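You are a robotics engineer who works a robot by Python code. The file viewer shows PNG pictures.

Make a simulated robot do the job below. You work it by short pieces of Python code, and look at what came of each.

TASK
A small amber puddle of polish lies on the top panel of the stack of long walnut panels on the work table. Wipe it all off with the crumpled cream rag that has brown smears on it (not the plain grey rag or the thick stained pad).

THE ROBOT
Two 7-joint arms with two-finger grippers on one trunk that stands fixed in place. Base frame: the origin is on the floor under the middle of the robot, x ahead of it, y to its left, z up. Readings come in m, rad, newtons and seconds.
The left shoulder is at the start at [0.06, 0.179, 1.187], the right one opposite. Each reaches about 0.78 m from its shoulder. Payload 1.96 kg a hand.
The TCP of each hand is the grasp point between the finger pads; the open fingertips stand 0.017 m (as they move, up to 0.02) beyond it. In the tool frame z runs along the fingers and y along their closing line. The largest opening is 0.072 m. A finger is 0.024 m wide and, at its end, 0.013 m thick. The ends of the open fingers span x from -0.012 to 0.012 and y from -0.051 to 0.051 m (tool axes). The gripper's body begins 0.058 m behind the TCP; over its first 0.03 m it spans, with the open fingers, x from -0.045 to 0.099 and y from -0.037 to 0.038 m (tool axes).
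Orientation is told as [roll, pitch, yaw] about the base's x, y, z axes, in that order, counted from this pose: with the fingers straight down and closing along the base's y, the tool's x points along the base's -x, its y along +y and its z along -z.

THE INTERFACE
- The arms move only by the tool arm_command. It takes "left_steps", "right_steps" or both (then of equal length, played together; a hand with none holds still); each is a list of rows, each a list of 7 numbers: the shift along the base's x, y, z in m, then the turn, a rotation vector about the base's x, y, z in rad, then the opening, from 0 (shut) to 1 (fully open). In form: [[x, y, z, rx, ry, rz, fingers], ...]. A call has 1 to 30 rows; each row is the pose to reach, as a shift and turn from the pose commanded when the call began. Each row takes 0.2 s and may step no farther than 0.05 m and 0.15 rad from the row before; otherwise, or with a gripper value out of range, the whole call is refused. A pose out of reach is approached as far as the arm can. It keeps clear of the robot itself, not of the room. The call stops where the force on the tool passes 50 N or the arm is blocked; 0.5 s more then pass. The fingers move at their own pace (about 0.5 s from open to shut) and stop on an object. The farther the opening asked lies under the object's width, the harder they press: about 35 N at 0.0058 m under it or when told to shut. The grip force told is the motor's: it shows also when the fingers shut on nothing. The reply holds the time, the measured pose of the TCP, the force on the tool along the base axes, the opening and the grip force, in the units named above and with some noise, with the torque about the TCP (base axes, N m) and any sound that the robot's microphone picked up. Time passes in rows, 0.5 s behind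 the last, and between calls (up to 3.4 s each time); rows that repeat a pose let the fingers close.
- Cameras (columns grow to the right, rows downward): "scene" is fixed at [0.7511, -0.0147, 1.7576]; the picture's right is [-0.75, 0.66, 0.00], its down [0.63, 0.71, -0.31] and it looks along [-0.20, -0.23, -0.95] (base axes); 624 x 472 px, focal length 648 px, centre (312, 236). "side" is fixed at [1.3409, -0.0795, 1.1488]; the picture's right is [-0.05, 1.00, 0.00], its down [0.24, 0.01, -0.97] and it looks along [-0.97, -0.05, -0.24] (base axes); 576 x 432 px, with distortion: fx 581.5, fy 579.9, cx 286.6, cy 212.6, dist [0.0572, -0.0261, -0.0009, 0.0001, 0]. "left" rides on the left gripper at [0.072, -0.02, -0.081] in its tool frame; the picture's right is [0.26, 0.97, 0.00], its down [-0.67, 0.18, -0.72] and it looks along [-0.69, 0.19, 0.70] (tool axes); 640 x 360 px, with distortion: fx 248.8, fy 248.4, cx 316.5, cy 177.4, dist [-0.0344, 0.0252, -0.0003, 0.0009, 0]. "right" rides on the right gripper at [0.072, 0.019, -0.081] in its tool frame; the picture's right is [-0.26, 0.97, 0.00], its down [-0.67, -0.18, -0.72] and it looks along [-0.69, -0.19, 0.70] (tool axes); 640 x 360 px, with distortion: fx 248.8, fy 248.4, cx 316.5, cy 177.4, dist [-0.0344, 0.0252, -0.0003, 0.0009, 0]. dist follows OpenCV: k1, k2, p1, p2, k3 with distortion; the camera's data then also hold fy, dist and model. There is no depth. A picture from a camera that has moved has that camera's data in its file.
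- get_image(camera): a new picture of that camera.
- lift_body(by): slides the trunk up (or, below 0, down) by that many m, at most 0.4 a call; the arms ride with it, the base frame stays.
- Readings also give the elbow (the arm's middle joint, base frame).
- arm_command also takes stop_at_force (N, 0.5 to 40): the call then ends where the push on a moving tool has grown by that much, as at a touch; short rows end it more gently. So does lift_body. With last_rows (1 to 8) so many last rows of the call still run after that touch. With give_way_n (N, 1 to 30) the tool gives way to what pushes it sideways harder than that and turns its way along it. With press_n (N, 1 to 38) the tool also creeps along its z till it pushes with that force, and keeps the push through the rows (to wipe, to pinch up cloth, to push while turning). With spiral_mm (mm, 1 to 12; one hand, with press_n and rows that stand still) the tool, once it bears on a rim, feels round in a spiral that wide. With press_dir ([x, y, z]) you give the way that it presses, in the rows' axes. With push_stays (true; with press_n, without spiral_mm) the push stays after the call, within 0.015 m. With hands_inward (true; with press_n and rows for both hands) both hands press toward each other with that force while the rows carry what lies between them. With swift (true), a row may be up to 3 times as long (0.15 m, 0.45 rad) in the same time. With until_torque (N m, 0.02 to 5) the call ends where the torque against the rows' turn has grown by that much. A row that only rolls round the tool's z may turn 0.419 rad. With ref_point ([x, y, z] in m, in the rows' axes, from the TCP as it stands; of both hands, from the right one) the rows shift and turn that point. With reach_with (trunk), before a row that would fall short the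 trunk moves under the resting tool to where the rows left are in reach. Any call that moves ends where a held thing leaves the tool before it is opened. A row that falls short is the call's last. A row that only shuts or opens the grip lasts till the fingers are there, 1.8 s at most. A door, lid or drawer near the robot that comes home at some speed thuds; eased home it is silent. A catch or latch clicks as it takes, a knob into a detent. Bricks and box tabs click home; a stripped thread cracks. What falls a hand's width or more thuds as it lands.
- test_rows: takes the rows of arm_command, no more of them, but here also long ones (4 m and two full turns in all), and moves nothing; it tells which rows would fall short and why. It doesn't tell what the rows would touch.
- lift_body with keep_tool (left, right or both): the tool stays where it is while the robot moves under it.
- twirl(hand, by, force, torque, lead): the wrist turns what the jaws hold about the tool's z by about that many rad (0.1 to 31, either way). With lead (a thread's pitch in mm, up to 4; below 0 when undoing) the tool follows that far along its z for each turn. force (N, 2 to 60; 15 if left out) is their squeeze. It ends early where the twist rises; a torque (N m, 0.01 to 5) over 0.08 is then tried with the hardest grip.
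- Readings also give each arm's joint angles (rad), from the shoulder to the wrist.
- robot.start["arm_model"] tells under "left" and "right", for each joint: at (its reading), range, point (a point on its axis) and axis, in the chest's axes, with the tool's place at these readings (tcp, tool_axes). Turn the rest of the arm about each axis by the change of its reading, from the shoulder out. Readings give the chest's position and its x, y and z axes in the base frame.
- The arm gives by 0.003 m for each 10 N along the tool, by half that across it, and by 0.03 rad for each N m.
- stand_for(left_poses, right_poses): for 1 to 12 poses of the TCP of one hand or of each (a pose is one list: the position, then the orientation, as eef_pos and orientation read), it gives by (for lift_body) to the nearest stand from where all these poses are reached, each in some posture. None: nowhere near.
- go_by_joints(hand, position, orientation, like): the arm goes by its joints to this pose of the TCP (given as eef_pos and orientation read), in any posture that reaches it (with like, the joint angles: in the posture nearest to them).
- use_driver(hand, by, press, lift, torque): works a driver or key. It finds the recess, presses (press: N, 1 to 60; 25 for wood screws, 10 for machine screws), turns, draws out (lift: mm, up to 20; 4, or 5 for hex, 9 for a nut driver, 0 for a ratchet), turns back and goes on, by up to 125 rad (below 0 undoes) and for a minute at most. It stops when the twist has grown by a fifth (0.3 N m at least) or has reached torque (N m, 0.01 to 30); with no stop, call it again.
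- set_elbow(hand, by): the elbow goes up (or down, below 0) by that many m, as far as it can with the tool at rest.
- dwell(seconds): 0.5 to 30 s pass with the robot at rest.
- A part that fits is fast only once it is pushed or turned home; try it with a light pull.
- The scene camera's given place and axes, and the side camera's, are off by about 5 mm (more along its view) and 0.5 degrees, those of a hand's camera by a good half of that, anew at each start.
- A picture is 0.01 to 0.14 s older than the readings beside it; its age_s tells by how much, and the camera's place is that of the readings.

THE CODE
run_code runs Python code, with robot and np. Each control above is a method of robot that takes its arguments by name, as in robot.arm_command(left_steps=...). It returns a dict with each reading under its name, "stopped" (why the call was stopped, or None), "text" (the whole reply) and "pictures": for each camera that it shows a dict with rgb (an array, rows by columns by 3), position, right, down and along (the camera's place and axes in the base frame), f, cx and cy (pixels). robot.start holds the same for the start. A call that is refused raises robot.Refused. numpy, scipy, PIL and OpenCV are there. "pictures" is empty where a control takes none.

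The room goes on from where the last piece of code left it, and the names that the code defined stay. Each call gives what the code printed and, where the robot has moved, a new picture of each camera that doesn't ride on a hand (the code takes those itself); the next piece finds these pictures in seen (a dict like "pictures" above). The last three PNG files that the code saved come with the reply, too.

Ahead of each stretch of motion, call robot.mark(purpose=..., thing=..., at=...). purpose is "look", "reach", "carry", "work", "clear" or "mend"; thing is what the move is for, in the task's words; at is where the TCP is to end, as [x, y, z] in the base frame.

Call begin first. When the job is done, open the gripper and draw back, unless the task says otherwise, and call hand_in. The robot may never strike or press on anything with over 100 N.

Request:
begin()

```text
The code runs in /workdir/runs/start0.
t: 0.0
left_eef_pos: [0.5269, 0.1342, 1.04]
left_orientation: [0.0, -0.001, -0.001]
left_wrist_force: [0.9, -0.4, 0.5]
left_torque: [0.02, 0.0, 0.03]
left_width: 0.0721
left_grasp_force: 0.1
left_joint angles: [-0.093, 0.651, 0.003, 1.532, -0.002, 0.958, 0.096]
left_elbow: [0.2503, 0.1599, 1.3776]
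right_eef_pos: [0.3648, -0.2649, 1.0711]
right_orientation: [0.0, 0.001, 0.001]
right_wrist_force: [0.6, 0.1, -0.9]
right_torque: [-0.02, -0.02, -0.01]
right_width: 0.072
right_grasp_force: 0.0
right_joint angles: [0.293, 0.11, 0.017, 2.222, -0.003, 0.808, -0.274]
right_elbow: [0.1197, -0.196, 1.4526]
trunk travel left (down, up): [-0.732, 0.258]
chest position: [0.0032, -0.0, 1.1854]
chest axes: [[1.0, -0.0002, -0.0018], [0.0002, 1.0, 0.0004], [0.0018, -0.0004, 1.0]]
at 0 s; pictures: scene, side
```

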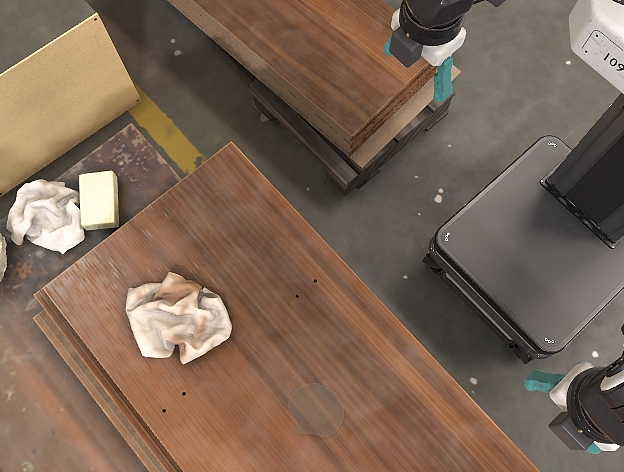

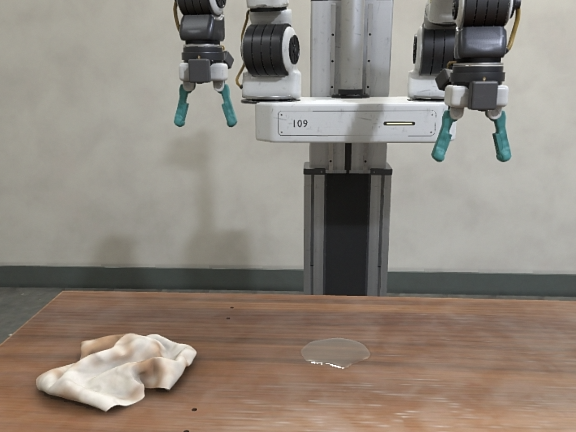

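```python
from PIL import Image
import cv2
print(robot.start.keys())
print(robot.start['arm_model'])
P={}
for c in ['scene','side','left','right']:
    r=robot.get_image(camera=c)
    P[c]=r['pictures'][c]
    print(c,{k:v for k,v in P[c].items() if k!='rgb'})
def save(p,name,s=2,box=None):
    im=Image.fromarray(np.asarray(p['rgb']).astype(np.uint8))
    if box: im=im.crop(box)
    im.resize((int(im.width*s),int(im.height*s)),Image.LANCZOS).save(name)
save(P['scene'],'scene.png');save(P['side'],'side.png')
Image.fromarray(np.vstack([P['left']['rgb'],P['right']['rgb']])).save('hands.png')
```

```text
dict_keys(['stopped', 'text', 't', 'left_eef_pos', 'left_orientation', 'left_wrist_force', 'left_torque', 'left_width', 'left_grasp_force', 'left_joint angles', 'left_elbow', 'right_eef_pos', 'right_orientation', 'right_wrist_force', 'right_torque', 'right_width', 'right_grasp_force', 'right_joint angles', 'right_elbow', 'trunk travel left (down, up)', 'chest position', 'chest axes', 'pictures', 'arm_model'])
{'left': {'at': [-0.09268, 0.65014, 0.00279, 1.53188, -0.00209, 0.95819, 0.09582], 'range': [[-2.25147, 2.25147], [-0.31416, 2.70526], [-2.56563, 2.56563], [0.03491, 2.56563], [-2.86234, 2.86234], [-2.00713, 0.95993], [-3.00197, 3.00197]], 'point': [[0.058, 0.1789, -0.0996], [0.0578, 0.179, 0.0004], [0.1065, 0.1745, 0.065], [0.2475, 0.1613, 0.1947], [0.349, 0.1516, 0.1657], [0.5228, 0.1348, 0.0439], [0.523, 0.1348, -0.0261]], 'axis': [[-0.0018, 0.0004, 1.0], [0.0926, 0.9957, -0.0002], [-0.6013, 0.0558, -0.7971], [0.0947, 0.9955, -0.0018], [-0.8162, 0.0787, 0.5724], [0.0959, 0.9954, -0.0001], [-0.0033, 0.0004, 1.0]], 'slides': [False, False, False, False, False, False, False], 'tcp': [0.5234, 0.1347, -0.1441], 'tool_axes': [[-1.0, 0.0002, -0.0033], [0.0002, 1.0, -0.0004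], [0.0033, -0.0004, -1.0]]}, 'right': {'at': [0.29322, 0.10996, 0.01693, 2.22215, -0.00419, 0.80844, -0.27349], 'range': [[-2.25147, 2.25147], [-0.31416, 2.70526], [-2.56563, 2.56563], [0.03491, 2.56563], [-2.86234, 2.86234], [-2.00713, 0.95993], [-3.00197, 3.00197]], 'point': [[0.058, -0.1782, -0.0994], [0.0578, -0.1781, 0.0006], [0.0662, -0.1807, 0.0811], [0.1187, -0.196, 0.2652], [0.2115, -0.2222, 0.2213], [0.3602, -0.2641, 0.0747], [0.3603, -0.2642, 0.0047]], 'axis': [[0.0018, -0.0004, -1.0], [0.2891, 0.9573, 0.0002], [0.1032, -0.0314, 0.9942], [0.2729, 0.962, 0.002], [0.6981, -0.1966, -0.6884], [0.2702, 0.9628, -0.001], [0.0026, -0.0017, -1.0]], 'slides': [False, False, False, False, False, False, False], 'tcp': [0.3606, -0.2644, -0.1133], 'tool_axes': [[-1.0, 0.0001, -0.0026], [0.0001, 1.0, -0.0017], [0.0026, -0.0017, -1.0]]}}
scene {'position': array([ 0.7511, -0.0147,  1.7576]), 'right': array([-0.7488,  0.6627,  0.    ]), 'down': array([ 0.6303,  0.7122, -0.3088]), 'along': array([-0.2047, -0.2313, -0.9511]), 'f': 648.4, 'cx': 312.0, 'cy': 236.0, 'age_s': 0.043}
side {'position': array([ 1.3409, -0.0795,  1.1488]), 'right': array([-0.0521,  0.9986,  0.    ]), 'down': array([ 0.2392,  0.0125, -0.9709]), 'along': array([-0.9696, -0.0506, -0.2395]), 'f': 581.5, 'cx': 286.6, 'cy': 212.6, 'fy': 579.9, 'dist': array([ 0.0572, -0.0261, -0.0009,  0.0001,  0.    ]), 'model': 'radial', 'age_s': 0.092}
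left {'position': array([0.4553, 0.1144, 1.119 ]), 'right': array([-0.2621,  0.9651,  0.0011]), 'down': array([0.6725, 0.1819, 0.7175]), 'along': array([ 0.6922,  0.1887, -0.6967]), 'f': 248.8, 'cx': 316.5, 'cy': 177.4, 'fy': 248.4, 'dist': array([-0.0344,  0.0252, -0.0003,  0.0009,  0.    ]), 'model': 'radial', 'age_s': 0.034}
right {'position': array([ 0.2931, -0.2455,  1.1505]), 'right': array([ 2.621e-01,  9.651e-01, -3.000e-04]), 'down': array([ 0.6731, -0.1826,  0.7166]), 'along': array([ 0.6915, -0.188 , -0.6975]), 'f': 248.8, 'cx': 316.5, 'cy': 177.4, 'fy': 248.4, 'dist': array([-0.0344,  0.0252, -0.0003,  0.0009,  0.    ]), 'model': 'radial', 'age_s': 0.018}
at 0 s; pictures: scene.png, side.png, hands.png
```

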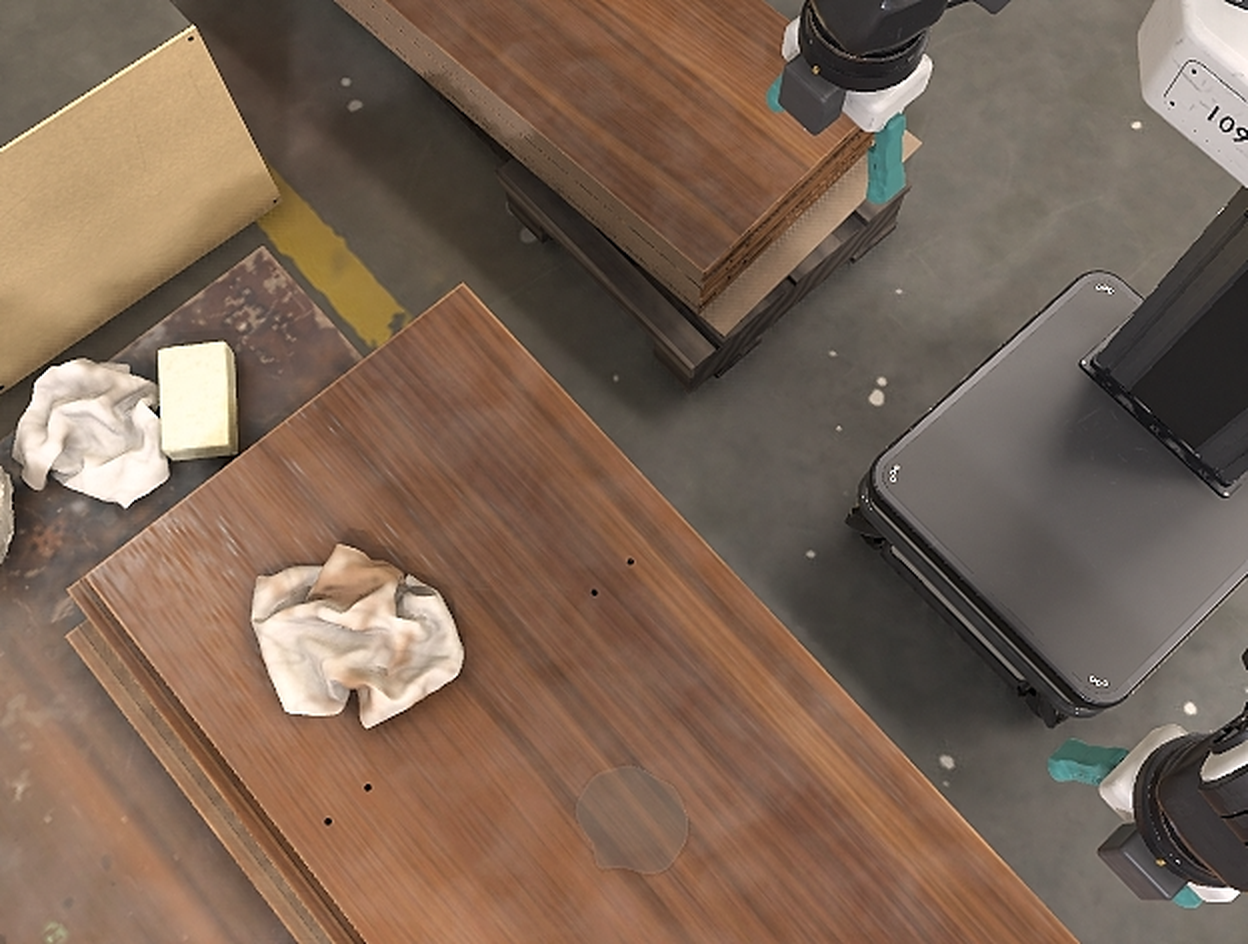

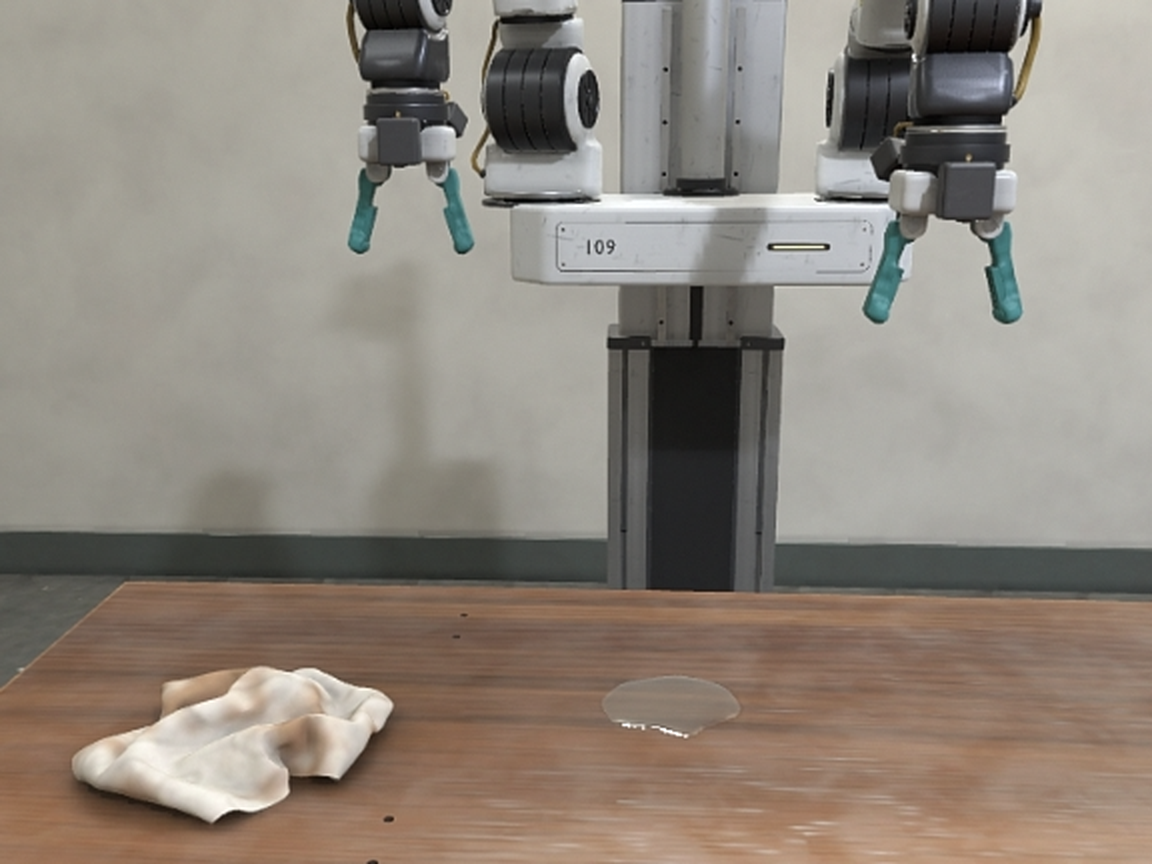

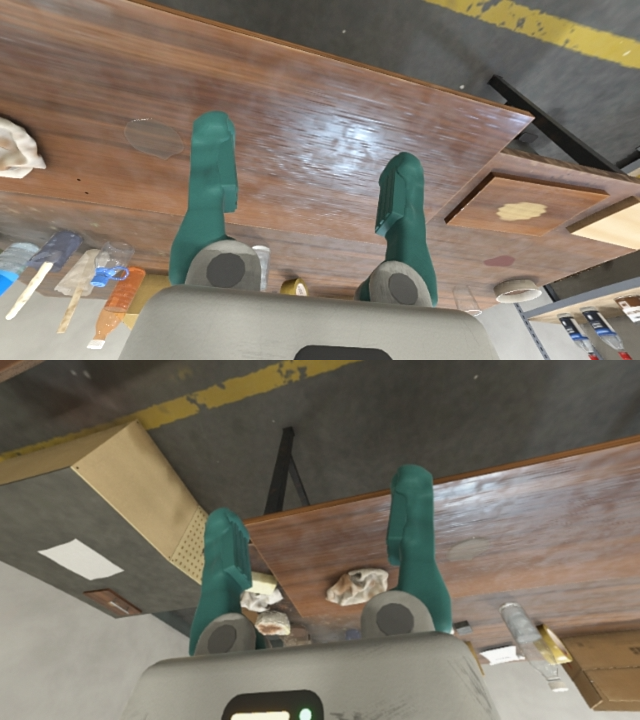

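```python
def ray(p,u,v):
    K=np.array([[p['f'],0,p['cx']],[0,p.get('fy',p['f']),p['cy']],[0,0,1.]])
    d=np.array(p.get('dist',np.zeros(5)),float)
    x,y=cv2.undistortPoints(np.array([[[u,v]]],float),K,d)[0,0]
    r=np.array(p['along'])+x*np.array(p['right'])+y*np.array(p['down'])
    return np.array(p['position'],float),r/np.linalg.norm(r)
def tri(*obs):
    A=np.zeros((3,3));b=np.zeros(3);rs=[ray(*o) for o in obs]
    for o,d in rs:
        M=np.eye(3)-np.outer(d,d);A+=M;b+=M@o
    X=np.linalg.solve(A,b)
    return X.round(4),[round(float(np.linalg.norm(np.cross(X-o,d))),4) for o,d in rs]
def onz(p,u,v,z):
    o,d=ray(p,u,v);return (o+d*(z-o[2])/d[2]).round(4)
def proj(p,X):
    X=np.atleast_2d(np.array(X,float))-p['position']
    c=np.stack([X@p['right'],X@p['down'],X@p['along']],1)
    K=np.array([[p['f'],0,p['cx']],[0,p.get('fy',p['f']),p['cy']],[0,0,1.]])
    return cv2.projectPoints(c,np.zeros(3),np.zeros(3),K,np.array(p.get('dist',np.zeros(5)),float))[0][:,0]
S,D=P['scene'],P['side']
for n,a,b in [('h1',(630.5,562),(464,615)),('h2',(594.5,593),(456.5,637)),('h3',(368,788),(389,819)),('h4',(328,821.5),(373,862)),('corner',(463,283),(125,582)),('pud',(632,820),(671,705)),('ragtip',(290,714),(213,823)),('ragtip2',(365,728),(338,779))]:
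    print(n,tri((S,a[0]/2-.25,a[1]/2-.25),(D,b[0]/2-.25,b[1]/2-.25)))
save(S,'a.png',7,(110,255,250,380));save(D,'b.png',6,(25,315,215,425));save(S,'c.png',8,(270,365,365,455))
```

```text
h1 (array([ 0.5938, -0.1904,  0.8272]), [0.0043, 0.0043])
h2 (array([ 0.6289, -0.1904,  0.8266]), [0.0042, 0.0042])
h3 (array([ 0.8395, -0.191 ,  0.8257]), [0.0046, 0.0046])
h4 (array([ 0.8743, -0.1913,  0.826 ]), [0.0043, 0.0043])
corner (array([ 0.5429, -0.4494,  0.8264]), [0.0049, 0.0049])
pud (array([ 0.7147, -0.0514,  0.8256]), [0.0037, 0.0037])
ragtip (array([ 0.8503, -0.2706,  0.8279]), [0.0072, 0.0072])
ragtip2 (array([ 0.8151, -0.2229,  0.8319]), [0.0036, 0.0036])
at 0 s; pictures: a.png, b.png, c.png
```

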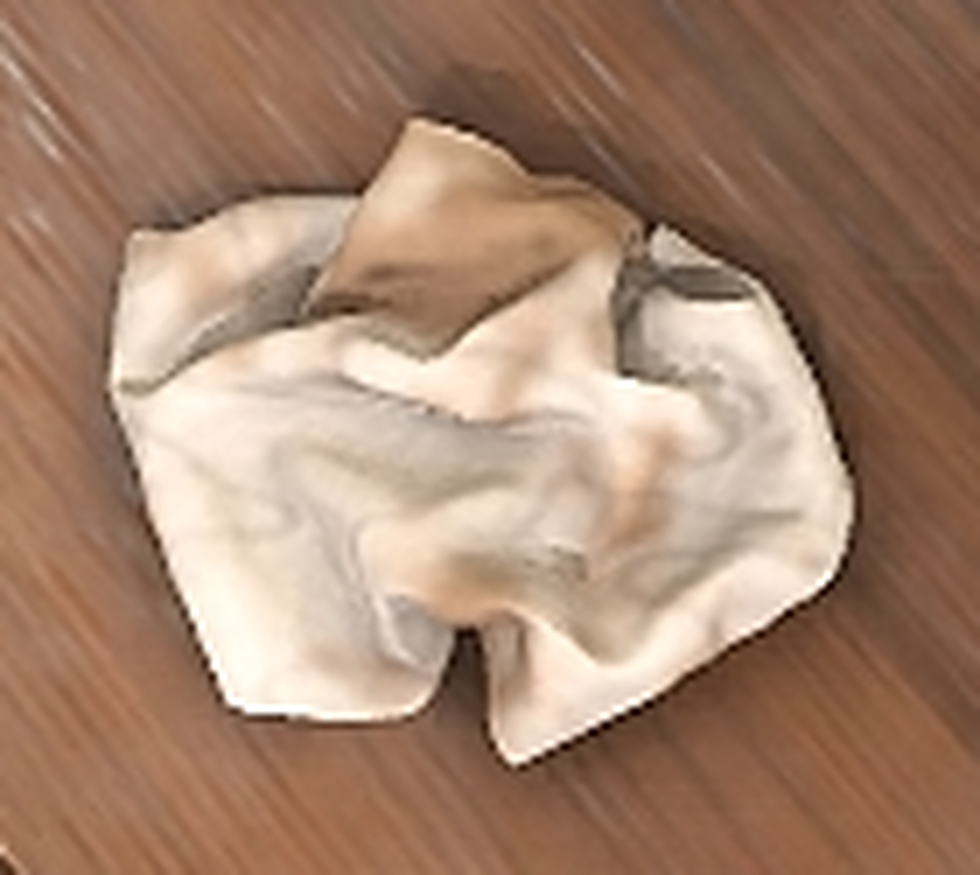

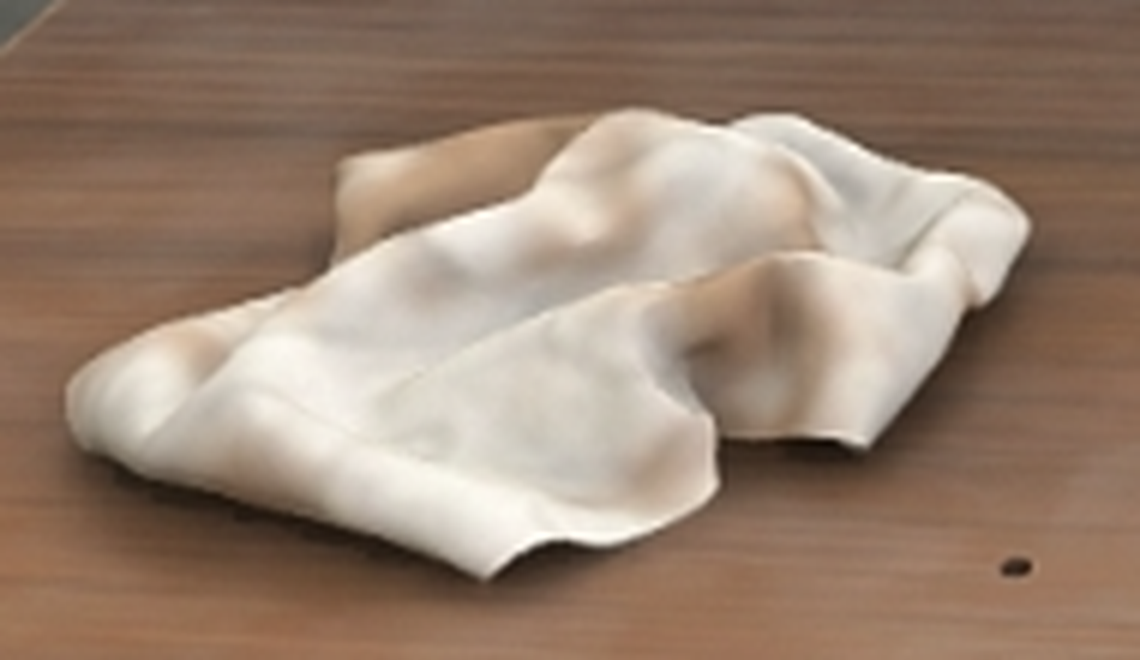

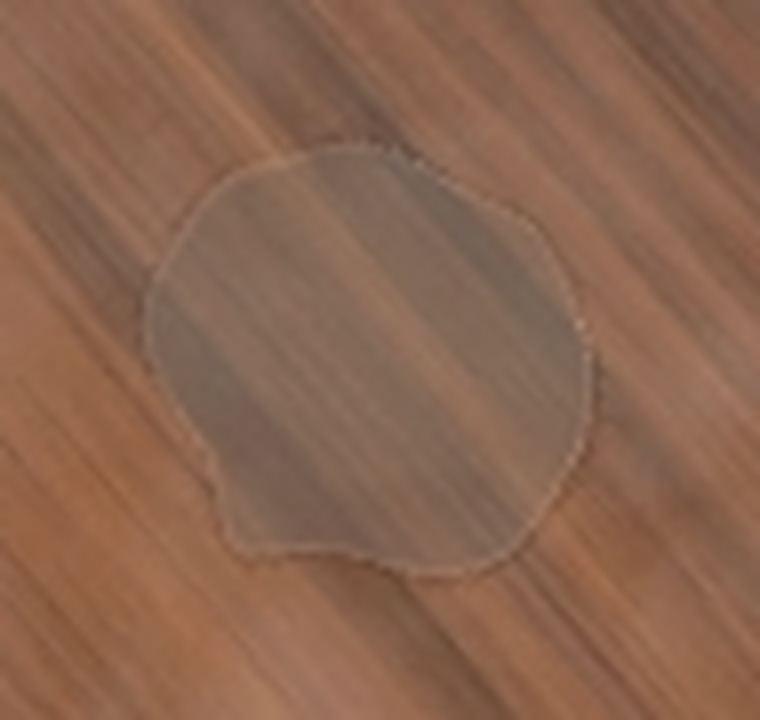

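```python
def ortho(p,z,x0,x1,y0,y1,res=0.0005,grid=0.02,name=None):
    xs=np.arange(x1,x0,-res);ys=np.arange(y1,y0,-res)
    X,Y=np.meshgrid(xs,ys,indexing='ij')
    uv=proj(p,np.stack([X.ravel(),Y.ravel(),np.full(X.size,z)],1)).reshape(len(xs),len(ys),2).astype(np.float32)
    im=cv2.remap(np.ascontiguousarray(p['rgb']).astype(np.uint8),uv[...,0],uv[...,1],cv2.INTER_CUBIC)
    if grid:
        for x in np.arange(np.ceil(x0/grid)*grid,x1,grid):
            r=int((x1-x)/res);cv2.putText(im,'%.2f'%x,(0,r+4),0,0.4,(255,255,0),1)
            for y in np.arange(np.ceil(y0/grid)*grid,y1,grid):
                c=int((y1-y)/res);cv2.circle(im,(c,r),1,(0,0,255),-1)
        for y in np.arange(np.ceil(y0/grid)*grid,y1,grid*2):
            c=int((y1-y)/res);cv2.putText(im,'%.2f'%y,(c-20,12),0,0.4,(255,255,0),1)
    if name: Image.fromarray(im).save(name)
    return im
ortho(S,0.826,0.52,0.95,-0.47,0.06,name='a.png')
ortho(S,0.845,0.68,0.88,-0.38,-0.17,res=0.00025,name='b.png')
def cs(u,v): return (S,110+u/7-.43,255+v/7-.43)
def cd(u,v): return (D,25+u/6-.42,315+v/6-.42)
for n,a,b in [('brown tip',(415,120),(340,160)),('arch',(470,620),(780,262)),('peak',(520,380),(640,125)),('smear',(650,450),(800,175)),('far left',(125,390),(140,450)),('right',(850,500),(1025,225)),('ridge',(370,360),(570,215))]:
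    print(n,tri(cs(*a),cd(*b)))
for x in [0.74,0.76,0.78]:
  for pitch in [0,20,30,35,40,45,50,55,60]:
    try:
        r=robot.stand_for(right_poses=[[x,-0.27,0.84,0,-np.radians(pitch),-0.13]])
        print(x,pitch,r['text'])
    except robot.Refused as e: print(x,pitch,e)
```

```text
brown tip (array([ 0.7478, -0.3371,  0.8488]), [0.0046, 0.0046])
arch (array([ 0.8013, -0.2421,  0.8589]), [0.0014, 0.0014])
peak (array([ 0.7647, -0.2745,  0.8654]), [0.0043, 0.0043])
smear (array([ 0.7539, -0.2495,  0.8508]), [0.0038, 0.0038])
far left (array([ 0.8283, -0.3372,  0.8363]), [0.0063, 0.0063])
right (array([ 0.7291, -0.2165,  0.8292]), [0.0008, 0.0008])
ridge (array([ 0.7831, -0.2906,  0.8586]), [0.0046, 0.0046])
0.74 0 by: None
0.74 20 by: None
0.74 30 by: None
0.74 35 by: None
0.74 40 by: None
0.74 45 by: -0.2
0.74 50 by: -0.2
0.74 55 by: -0.2
0.74 60 by: -0.2
0.76 0 by: None
0.76 20 by: None
0.76 30 by: None
0.76 35 by: None
0.76 40 by: None
0.76 45 by: None
0.76 50 by: None
0.76 55 by: -0.2
0.76 60 by: -0.2
0.78 0 by: None
0.78 20 by: None
0.78 30 by: None
0.78 35 by: None
0.78 40 by: None
0.78 45 by: None
0.78 50 by: None
0.78 55 by: None
0.78 60 by: None
at 0 s; pictures: scene, side, a.png, b.png
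```

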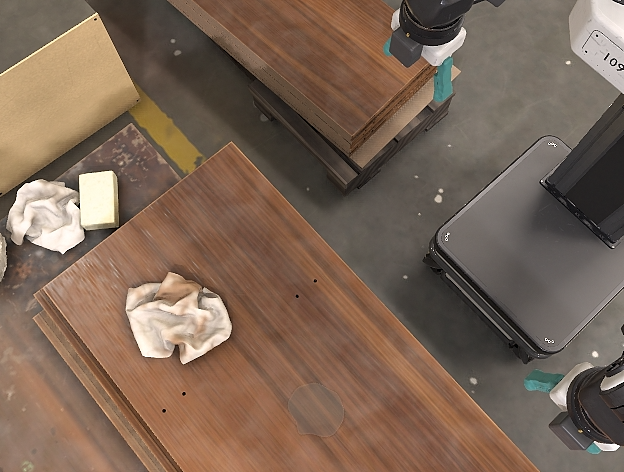

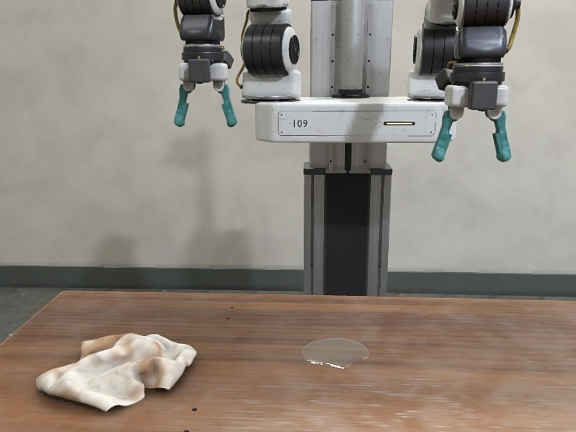

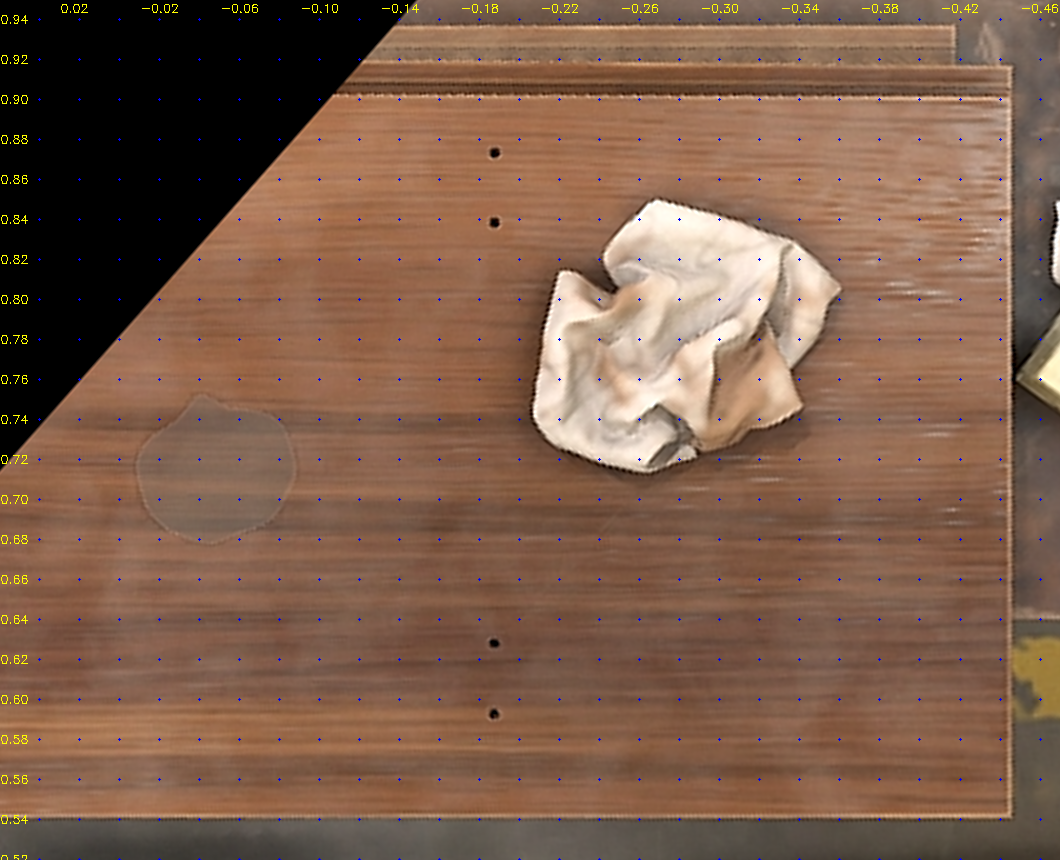

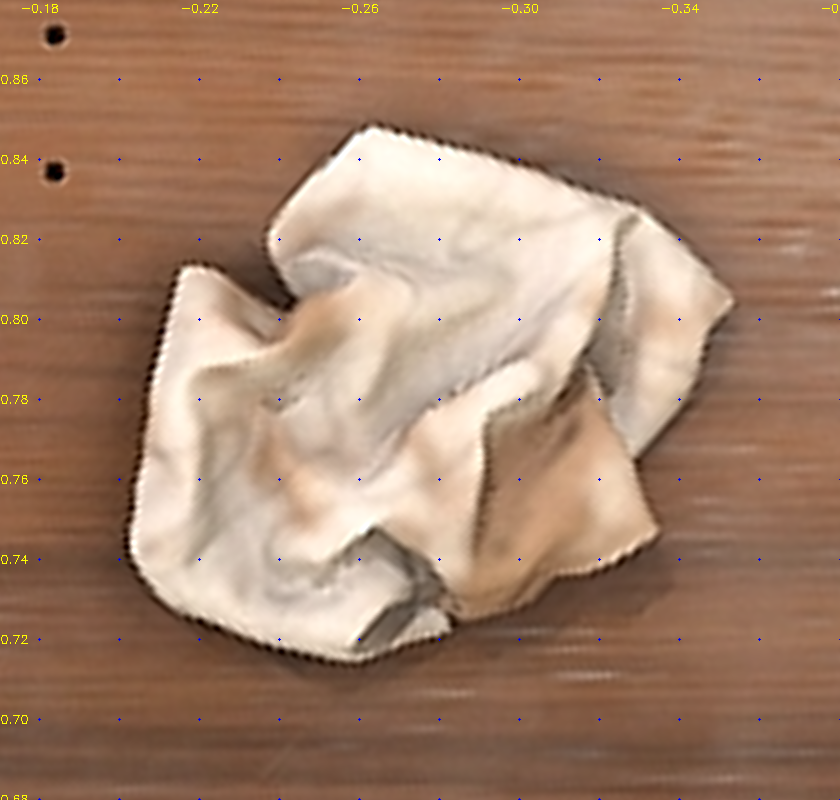

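```python
from scipy.spatial.transform import Rotation as R, Slerp
from scipy.optimize import least_squares
AM=robot.start['arm_model']
def fk(q,hand='right',chest=np.array([0.0032,0,1.1854]),pts=False):
    m=AM[hand];Rm=np.eye(3);t=np.zeros(3);out=[]
    for i in range(7):
        p=np.array(m['point'][i]);a=np.array(m['axis'][i]);a=a/np.linalg.norm(a)
        out.append(Rm@p+t+chest)
        Ri=R.from_rotvec(a*(q[i]-m['at'][i])).as_matrix()
        t=Rm@(p-Ri@p)+t;Rm=Rm@Ri
    pos=Rm@np.array(m['tcp'])+t+chest;Rt=Rm@np.array(m['tool_axes']).T
    return (pos,Rt,out) if pts else (pos,Rt)
R0=np.diag([-1.,1,-1])
def ori2R(o): return R.from_euler('xyz',o).as_matrix()@R0
def R2ori(M): return R.from_matrix(M@R0.T).as_euler('xyz')
for j4 in [0.035,0.2,0.3,0.4,0.5,0.6,0.7,0.8]:
    q=np.array(AM['right']['at']);q[3]=j4
    p,_,o=fk(q,pts=True);print(j4,np.linalg.norm(o[5]-o[1]).round(4),np.linalg.norm(p-o[5]).round(4))
def toolR(az,tilt,roll):
    return R.from_euler('z',az).as_matrix()@R.from_euler('y',-tilt).as_matrix()@R.from_euler('z',roll).as_matrix()@R0
for x in [0.74,0.75,0.76,0.77]:
  for pitch in [40,45,50,55]:
    s=''
    for roll in [-170,-160,160,170,180]:
        o=R2ori(toolR(-0.13,np.radians(pitch),np.radians(roll)))
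        r=robot.stand_for(right_poses=[[x,-0.272,0.846,*o]])
        s+=' | %d %s'%(roll,r['text'])
    print(x,pitch,s)
# reach at shoulder height as the trunk stands now
p0=np.array(robot.start['right_eef_pos'])
for x in [0.75,0.76,0.77,0.78]:
  for pitch in [40,45,50]:
    rv=R.from_matrix(toolR(-0.13,np.radians(pitch),0)@R0.T).as_rotvec()
    r=robot.test_rows(right_steps=[[*(np.array([x,-0.272,0.846+0.2])-p0),*rv,1]])
    print(x,pitch,r['text'])
```

```text
0.035 0.5842 0.188
0.2 0.587 0.188
0.3 0.5869 0.188
0.4 0.5852 0.188
0.5 0.5821 0.188
0.6 0.5776 0.188
0.7 0.5716 0.188
0.8 0.5642 0.188
0.74 40  | -170 by: None | -160 by: None | 160 by: None | 170 by: None | 180 by: None
0.74 45  | -170 by: -0.2 | -160 by: -0.2 | 160 by: -0.2 | 170 by: -0.2 | 180 by: -0.2
0.74 50  | -170 by: -0.2 | -160 by: -0.2 | 160 by: -0.2 | 170 by: -0.2 | 180 by: -0.2
0.74 55  | -170 by: -0.2 | -160 by: -0.2 | 160 by: -0.2 | 170 by: -0.2 | 180 by: -0.2
0.75 40  | -170 by: None | -160 by: None | 160 by: None | 170 by: None | 180 by: None
0.75 45  | -170 by: None | -160 by: None | 160 by: None | 170 by: None | 180 by: None
0.75 50  | -170 by: -0.2 | -160 by: -0.2 | 160 by: -0.2 | 170 by: -0.2 | 180 by: -0.2
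0.75 55  | -170 by: -0.2 | -160 by: -0.2 | 160 by: -0.2 | 170 by: -0.2 | 180 by: -0.2
0.76 40  | -170 by: None | -160 by: None | 160 by: None | 170 by: None | 180 by: None
0.76 45  | -170 by: None | -160 by: None | 160 by: None | 170 by: None | 180 by: None
0.76 50  | -170 by: None | -160 by: None | 160 by: None | 170 by: None | 180 by: None
0.76 55  | -170 by: -0.2 | -160 by: -0.2 | 160 by: -0.2 | 170 by: -0.2 | 180 by: -0.2
0.77 40  | -170 by: None | -160 by: None | 160 by: None | 170 by: None | 180 by: None
0.77 45  | -170 by: None | -160 by: None | 160 by: None | 170 by: None | 180 by: None
0.77 50  | -170 by: None | -160 by: None | 160 by: None | 170 by: None | 180 by: None
0.77 55  | -170 by: None | -160 by: None | 160 by: None | 170 by: None | 180 by: None
0.75 40 every row is in reach
0.75 45 every row is in reach
0.75 50 every row is in reach
0.76 40 every row is in reach
0.76 45 every row is in reach
0.76 50 every row is in reach
0.77 40 right hand would fall short: row 1 (row 1: the arm is stretched; short by 0.009 m and 0.017 rad; no clear posture reaches the last pose from here; it does with the tool turned by [-0.07, -0.524, 0.0] rad about the base axes; with reach_with the robot looks for a place from which the rows are in reach)
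0.77 45 every row is in reach
0.77 50 every row is in reach
0.78 40 right hand would fall short: row 1 (row 1: the arm is stretched; short by 0.022 m and 0.035 rad; no clear posture reaches the last pose from here; with reach_with the robot looks for a place from which the rows are in reach)
0.78 45 right hand would fall short: row 1 (row 1: the arm is stretched; short by 0.006 m and 0.017 rad; no clear posture reaches the last pose from here; with reach_with the robot looks for a place from which the rows are in reach)
0.78 50 every row is in reach
at 0 s; pictures: scene, side
```

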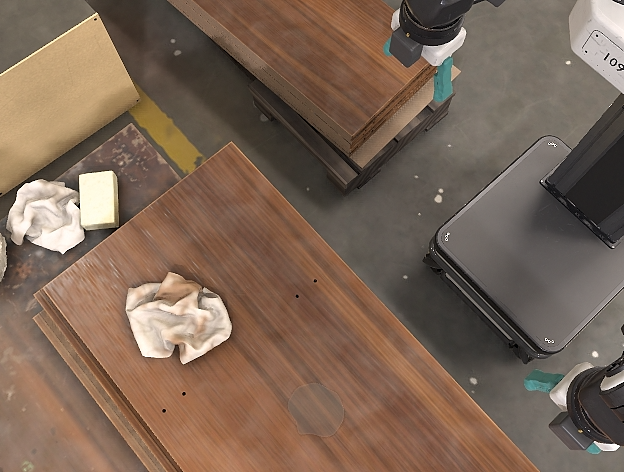

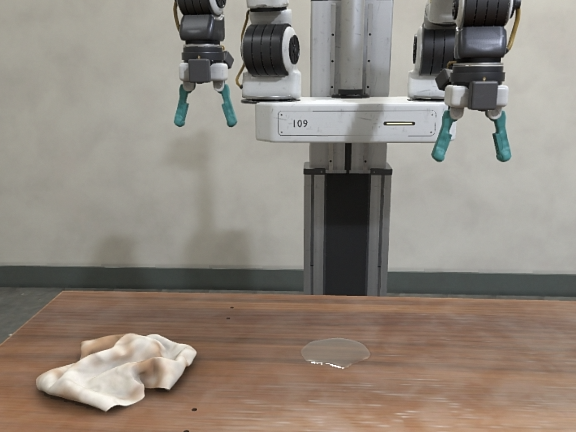

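```python
def ik(pos,Rt,q0,j3=0.0,dz=-0.2):
    ch=np.array([0.0032,0,1.1854+dz])
    def f(q):
        p,M=fk(q,chest=ch)
        return np.r_[(p-pos)*10,R.from_matrix(M@Rt.T).as_rotvec(),0.3*(q[2]-j3)]
    s=least_squares(f,q0);return s.x.round(2),round(float(np.linalg.norm(s.fun)),4)
d=np.radians
for pos,azs in [((0.757,-0.27,0.846),(-8,-15,-20,-25)),((0.72,-0.26,0.93),(-20,)),((0.70,-0.05,0.846),(-20,-10,0)),((0.735,0.0,0.846),(-20,-10,0,5)),((0.67,-0.11,0.846),(-10,0,5))]:
  for az in azs:
    for sg in (1,-1):
        print(pos,az,sg,ik(np.array(pos),toolR(d(az),d(45),np.pi),[0.1,1.2,0,0.7,0,0.5,sg*2.9]))
def path_rows(p0,Ra,p1,az,tilt,roll,n):
    rows=[]
    for i in range(1,n+1):
        s=i/n
        M=toolR(az*s,tilt*s,roll*s)
        rows.append([*((p1-p0)*s),*R.from_matrix(M@Ra.T).as_rotvec(),1])
    return rows
for sg in (1,-1):
    rows=path_rows(p0,R0,np.array([0.72,-0.258,1.12]),d(-20),d(45),sg*np.pi,28)
    print(sg,robot.test_rows(right_steps=rows)['text'])
```

```text
(0.757, -0.27, 0.846) -8 1 (array([ 0.13,  1.19,  0.  ,  0.73, -0.02,  0.43,  3.16]), 0.0)
(0.757, -0.27, 0.846) -8 -1 (array([ 0.13,  1.19,  0.  ,  0.73, -0.02,  0.43, -3.12]), 0.0)
(0.757, -0.27, 0.846) -15 1 (array([ 0.1 ,  1.2 , -0.  ,  0.71, -0.26,  0.46,  3.49]), 0.0)
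(0.757, -0.27, 0.846) -15 -1 (array([ 0.1 ,  1.2 , -0.  ,  0.71, -0.26,  0.46, -2.8 ]), 0.0)
(0.757, -0.27, 0.846) -20 1 (array([ 0.08,  1.22,  0.  ,  0.68, -0.39,  0.51,  3.68]), 0.0)
(0.757, -0.27, 0.846) -20 -1 (array([ 0.08,  1.22,  0.  ,  0.68, -0.39,  0.51, -2.6 ]), 0.0)
(0.757, -0.27, 0.846) -25 1 (array([ 0.06,  1.25, -0.  ,  0.62, -0.49,  0.58,  3.83]), 0.0)
(0.757, -0.27, 0.846) -25 -1 (array([ 0.06,  1.25, -0.  ,  0.62, -0.49,  0.58, -2.45]), 0.0)
(0.72, -0.26, 0.93) -20 1 (array([ 0.07,  0.87,  0.  ,  1.04, -0.42,  0.51,  3.71]), 0.0)
(0.72, -0.26, 0.93) -20 -1 (array([ 0.07,  0.87, -0.  ,  1.04, -0.42,  0.51, -2.57]), 0.0)
(0.7, -0.05, 0.846) -20 1 (array([-0.33,  1.04,  0.  ,  1.02, -0.88,  0.61,  4.43]), 0.0)
(0.7, -0.05, 0.846) -20 -1 (array([-0.33,  1.04, -0.  ,  1.02, -0.88,  0.61, -1.85]), 0.0)
(0.7, -0.05, 0.846) -10 1 (array([-0.29,  0.98, -0.  ,  1.13, -0.83,  0.44,  4.26]), 0.0)
(0.7, -0.05, 0.846) -10 -1 (array([-0.29,  0.98, -0.  ,  1.13, -0.83,  0.44, -2.02]), 0.0)
(0.7, -0.05, 0.846) 0 1 (array([-0.25,  0.94, -0.  ,  1.19, -0.64,  0.29,  3.94]), 0.0)
(0.7, -0.05, 0.846) 0 -1 (array([-0.25,  0.94, -0.  ,  1.19, -0.64,  0.29, -2.35]), 0.0)
(0.735, 0.0, 0.846) -20 1 (array([-0.38,  1.46,  0.  ,  0.24, -0.64,  0.89,  4.14]), 0.0314)
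(0.735, 0.0, 0.846) -20 -1 (array([-0.38,  1.46,  0.  ,  0.24, -0.64,  0.89, -2.15]), 0.0314)
(0.735, 0.0, 0.846) -10 1 (array([-0.35,  1.28,  0.  ,  0.57, -0.6 ,  0.68,  4.03]), 0.0)
(0.735, 0.0, 0.846) -10 -1 (array([-0.35,  1.28,  0.  ,  0.57, -0.6 ,  0.68, -2.25]), 0.0)
(0.735, 0.0, 0.846) 0 1 (array([-0.32,  1.19, -0.  ,  0.73, -0.47,  0.51,  3.79]), 0.0)
(0.735, 0.0, 0.846) 0 -1 (array([-0.32,  1.19,  0.  ,  0.73, -0.47,  0.51, -2.5 ]), 0.0)
(0.735, 0.0, 0.846) 5 1 (array([-0.3 ,  1.17,  0.  ,  0.77, -0.34,  0.45,  3.6 ]), 0.0)
(0.735, 0.0, 0.846) 5 -1 (array([-0.3 ,  1.17, -0.  ,  0.77, -0.34,  0.45, -2.68]), 0.0)
(0.67, -0.11, 0.846) -10 1 (array([-0.19,  0.82, -0.  ,  1.43, -1.05,  0.29,  4.44]), 0.0)
(0.67, -0.11, 0.846) -10 -1 (array([-0.19,  0.82,  0.  ,  1.43, -1.05,  0.29, -1.85]), 0.0)
(0.67, -0.11, 0.846) 0 1 (array([-0.14,  0.8 ,  0.  ,  1.46, -0.77,  0.14,  4.  ]), 0.0)
(0.67, -0.11, 0.846) 0 -1 (array([-0.14,  0.8 , -0.  ,  1.46, -0.77,  0.14, -2.28]), 0.0)
(0.67, -0.11, 0.846) 5 1 (array([-0.12,  0.79,  0.  ,  1.47, -0.22,  0.1 ,  3.38]), 0.0)
(0.67, -0.11, 0.846) 5 -1 (array([-0.12,  0.79,  0.  ,  1.47, -0.22,  0.1 , -2.9 ]), 0.0)
1 every row is in reach
-1 right hand would fall short: row 26 (row 26: joint 6 at its end (1 is at the shoulder); short by 0.01 m and 4.677 rad; another posture of the arm reaches the last pose; with reach_with the robot looks for a place from which the rows are in reach)
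at 0 s; pictures: scene, side
```

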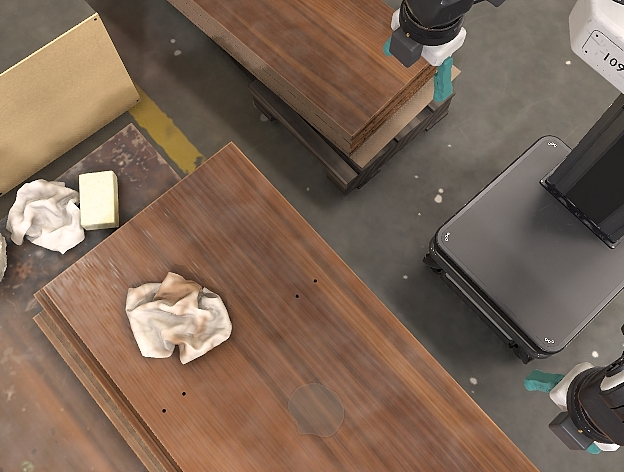

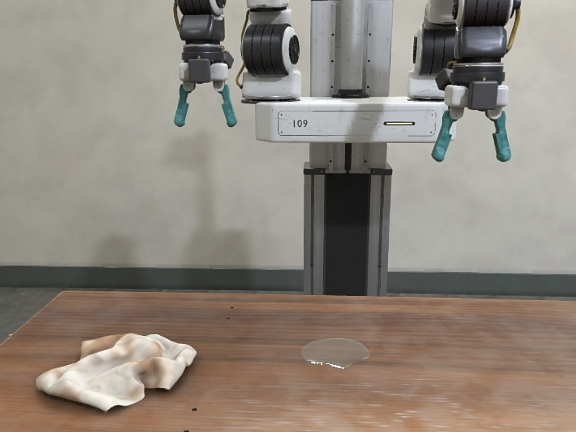

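```python
def ease(n,k=3):
    w=np.minimum(1,np.minimum(np.arange(1,n+1),np.arange(n,0,-1))/k);return np.cumsum(w)/w.sum()
p1=np.array([0.738,-0.263,1.125])
n=24;rows=[];lrows=[]
for s in ease(n):
    M=toolR(d(-20)*s,d(45)*s,np.pi*s)
    rows.append([*((p1-p0)*s),*R.from_matrix(M@R0.T).as_rotvec(),1])
    lrows.append([-0.13*s,0.07*s,0.02*s,0,0,0,1])
t=robot.test_rows(right_steps=rows,left_steps=lrows)['text'];print(t)
if 'every row' in t:
    robot.mark(purpose='reach',thing='crumpled cream rag with brown smears',at=[0.738,-0.263,0.925])
    r=robot.arm_command(right_steps=rows,left_steps=lrows);print(r['text'])
    if r['stopped'] is None and abs(r['right_eef_pos'][2]-1.125)<0.01 and r['left_eef_pos'][0]<0.42:
        r=robot.lift_body(by=-0.2);print(r['text'])
    H=robot.get_image(camera='right')['pictures']['right'];save(H,'h.png')
```

```text
every row is in reach
t: 5.8
left_eef_pos: [0.3954, 0.2046, 1.0603]
left_orientation: [0.0, 0.001, -0.001]
left_wrist_force: [0.2, 0.0, 0.0]
left_torque: [0.02, 0.02, 0.01]
left_width: 0.0721
left_grasp_force: 0.1
left_joint angles: [0.044, 0.197, -0.038, 2.152, 0.01, 0.791, -0.089]
left_elbow: [0.1465, 0.1848, 1.4426]
right_eef_pos: [0.7383, -0.2632, 1.1236]
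right_orientation: [-0.002, 0.781, 2.792]
right_wrist_force: [0.5, -0.6, 0.7]
right_torque: [0.02, -0.01, 0.02]
right_width: 0.072
right_grasp_force: 0.2
right_joint angles: [0.204, 0.983, 0.293, 0.883, -0.724, 0.607, -2.468]
right_elbow: [0.3013, -0.2174, 1.3061]
left joints allow a turn about the tool's z of: [2.967, -3.142]
right joints allow a turn about the tool's z of: [6.109, -0.524]
trunk travel left (down, up): [-0.732, 0.258]
chest position: [0.0037, 0.0001, 1.1866]
chest axes: [[1.0, 0.0, -0.0023], [0.0, 1.0, 0.0001], [0.0023, -0.0001, 1.0]]
t: 8.8
left_eef_pos: [0.3952, 0.2051, 0.8609]
left_orientation: [0.0, 0.001, -0.001]
left_wrist_force: [-0.1, 0.4, -0.3]
left_torque: [0.02, 0.02, -0.02]
left_width: 0.0721
left_grasp_force: 0.0
left_joint angles: [0.044, 0.197, -0.037, 2.15, 0.009, 0.794, -0.086]
left_elbow: [0.1454, 0.1835, 1.2455]
right_eef_pos: [0.7386, -0.2633, 0.9234]
right_orientation: [-0.002, 0.781, 2.792]
right_wrist_force: [1.0, -0.1, -0.1]
right_torque: [0.03, 0.05, -0.01]
right_width: 0.072
right_grasp_force: 0.1
right_joint angles: [0.204, 0.981, 0.29, 0.887, -0.724, 0.606, -2.466]
right_elbow: [0.2989, -0.2173, 1.1095]
trunk travel left (down, up): [-0.532, 0.458]
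chest position: [0.0015, -0.0015, 0.9864]
chest axes: [[1.0, 0.0, -0.0023], [0.0, 1.0, 0.0001], [0.0023, -0.0001, 1.0]]
at 9 s; pictures: scene, side, h.png
```

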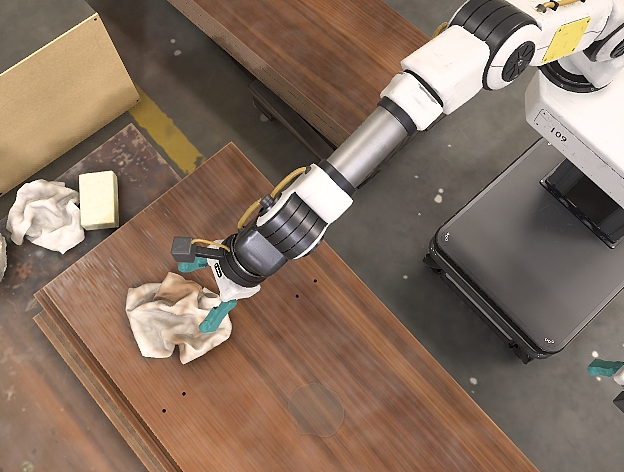

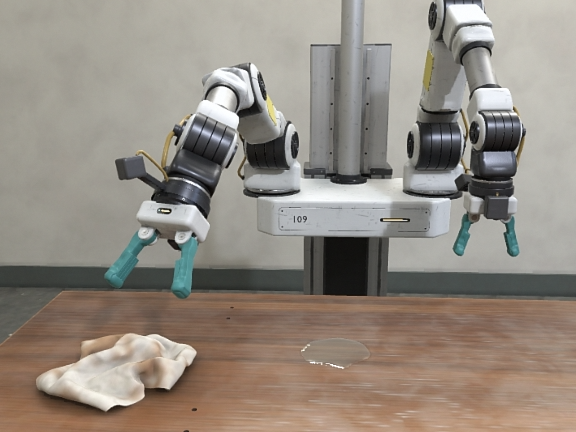

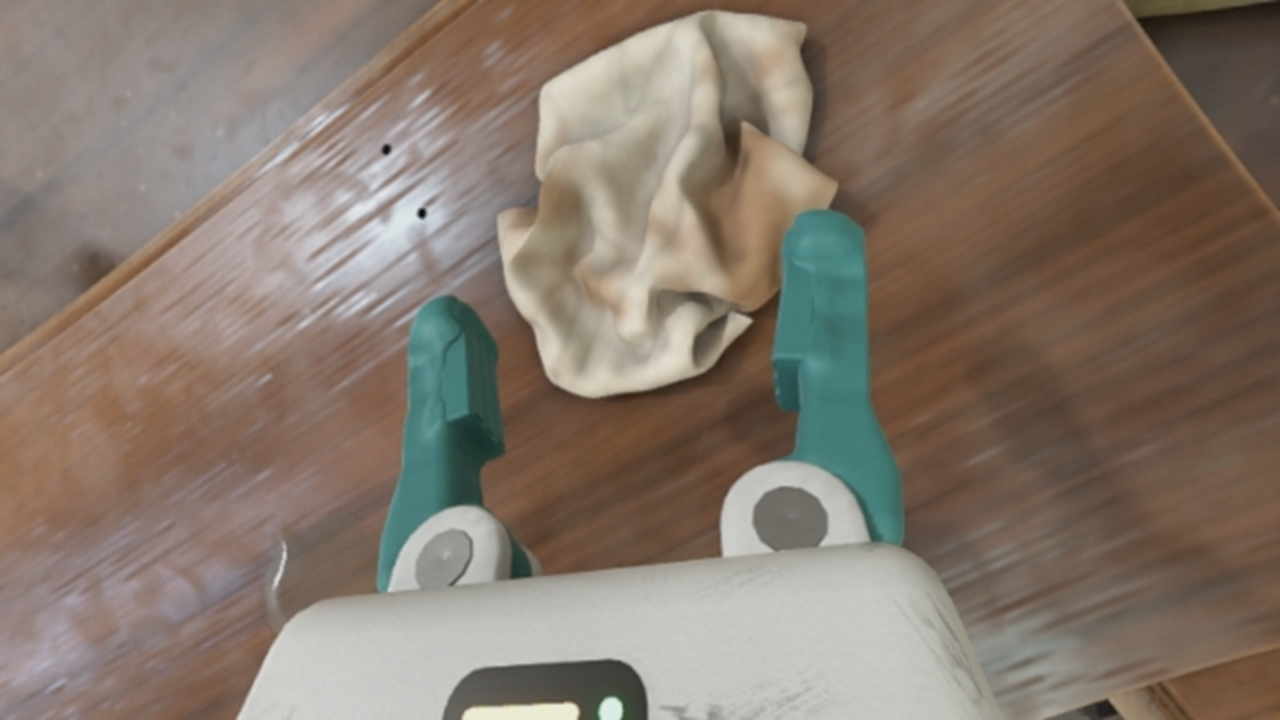

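```python
def c2(p,u,v): return (p,u/2-.25,v/2-.25)
print('h3',tri(c2(H,422,213),c2(S,368,788),c2(D,389,819)),tri(c2(H,422,213),c2(S,368,788)),onz(*c2(H,422,213),0.826))
print('h4',tri(c2(H,386,149),c2(S,328,821.5),c2(D,373,862)),onz(*c2(H,386,149),0.826))
print('browntip',tri(c2(H,836,186),cs(415,120),cd(340,160)))
print('tip2',tri(c2(H,499,213),cs(510,762),cd(865,445)))
im=ortho(H,0.85,0.68,0.88,-0.38,-0.17,res=0.00025)
Rg=toolR(d(-20),d(45),np.pi);G=np.array([0.760,-0.270,0.848])
def pix(X): return (int((-0.17-X[1])/0.00025),int((0.88-X[0])/0.00025))
for sg in (1,-1):
    pts=[G+Rg@np.array(v) for v in [(0.012,sg*.036,0.017),(0.012,sg*.051,0.017),(-0.012,sg*.051,0.017),(-0.012,sg*.051,-0.017),(-0.012,sg*.036,-0.017),(-0.012,sg*.036,0.017)]]
    cv2.polylines(im,[np.array([pix(x) for x in pts])],True,(0,255,0),1)
cv2.circle(im,pix(G),4,(255,0,0),-1)
Image.fromarray(im).save('a.png')
save(H,'b.png',5,(230,0,440,210))
save(seen['side'],'c.png',4,(20,130,260,420))
```

```text
h3 (array([ 0.8421, -0.1912,  0.8281]), [0.003, 0.006, 0.0037]) (array([ 0.8423, -0.1891,  0.8267]), [0.0044, 0.0044]) [ 0.8465 -0.1911  0.826 ]
h4 (array([ 0.8767, -0.1914,  0.8287]), [0.003, 0.0059, 0.0035]) [ 0.8821 -0.1911  0.826 ]
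browntip (array([ 0.7502, -0.3367,  0.8505]), [0.0025, 0.0058, 0.0039])
tip2 (array([ 0.8175, -0.2234,  0.8346]), [0.0038, 0.0057, 0.0024])
at 9 s; pictures: a.png, b.png, c.png
```

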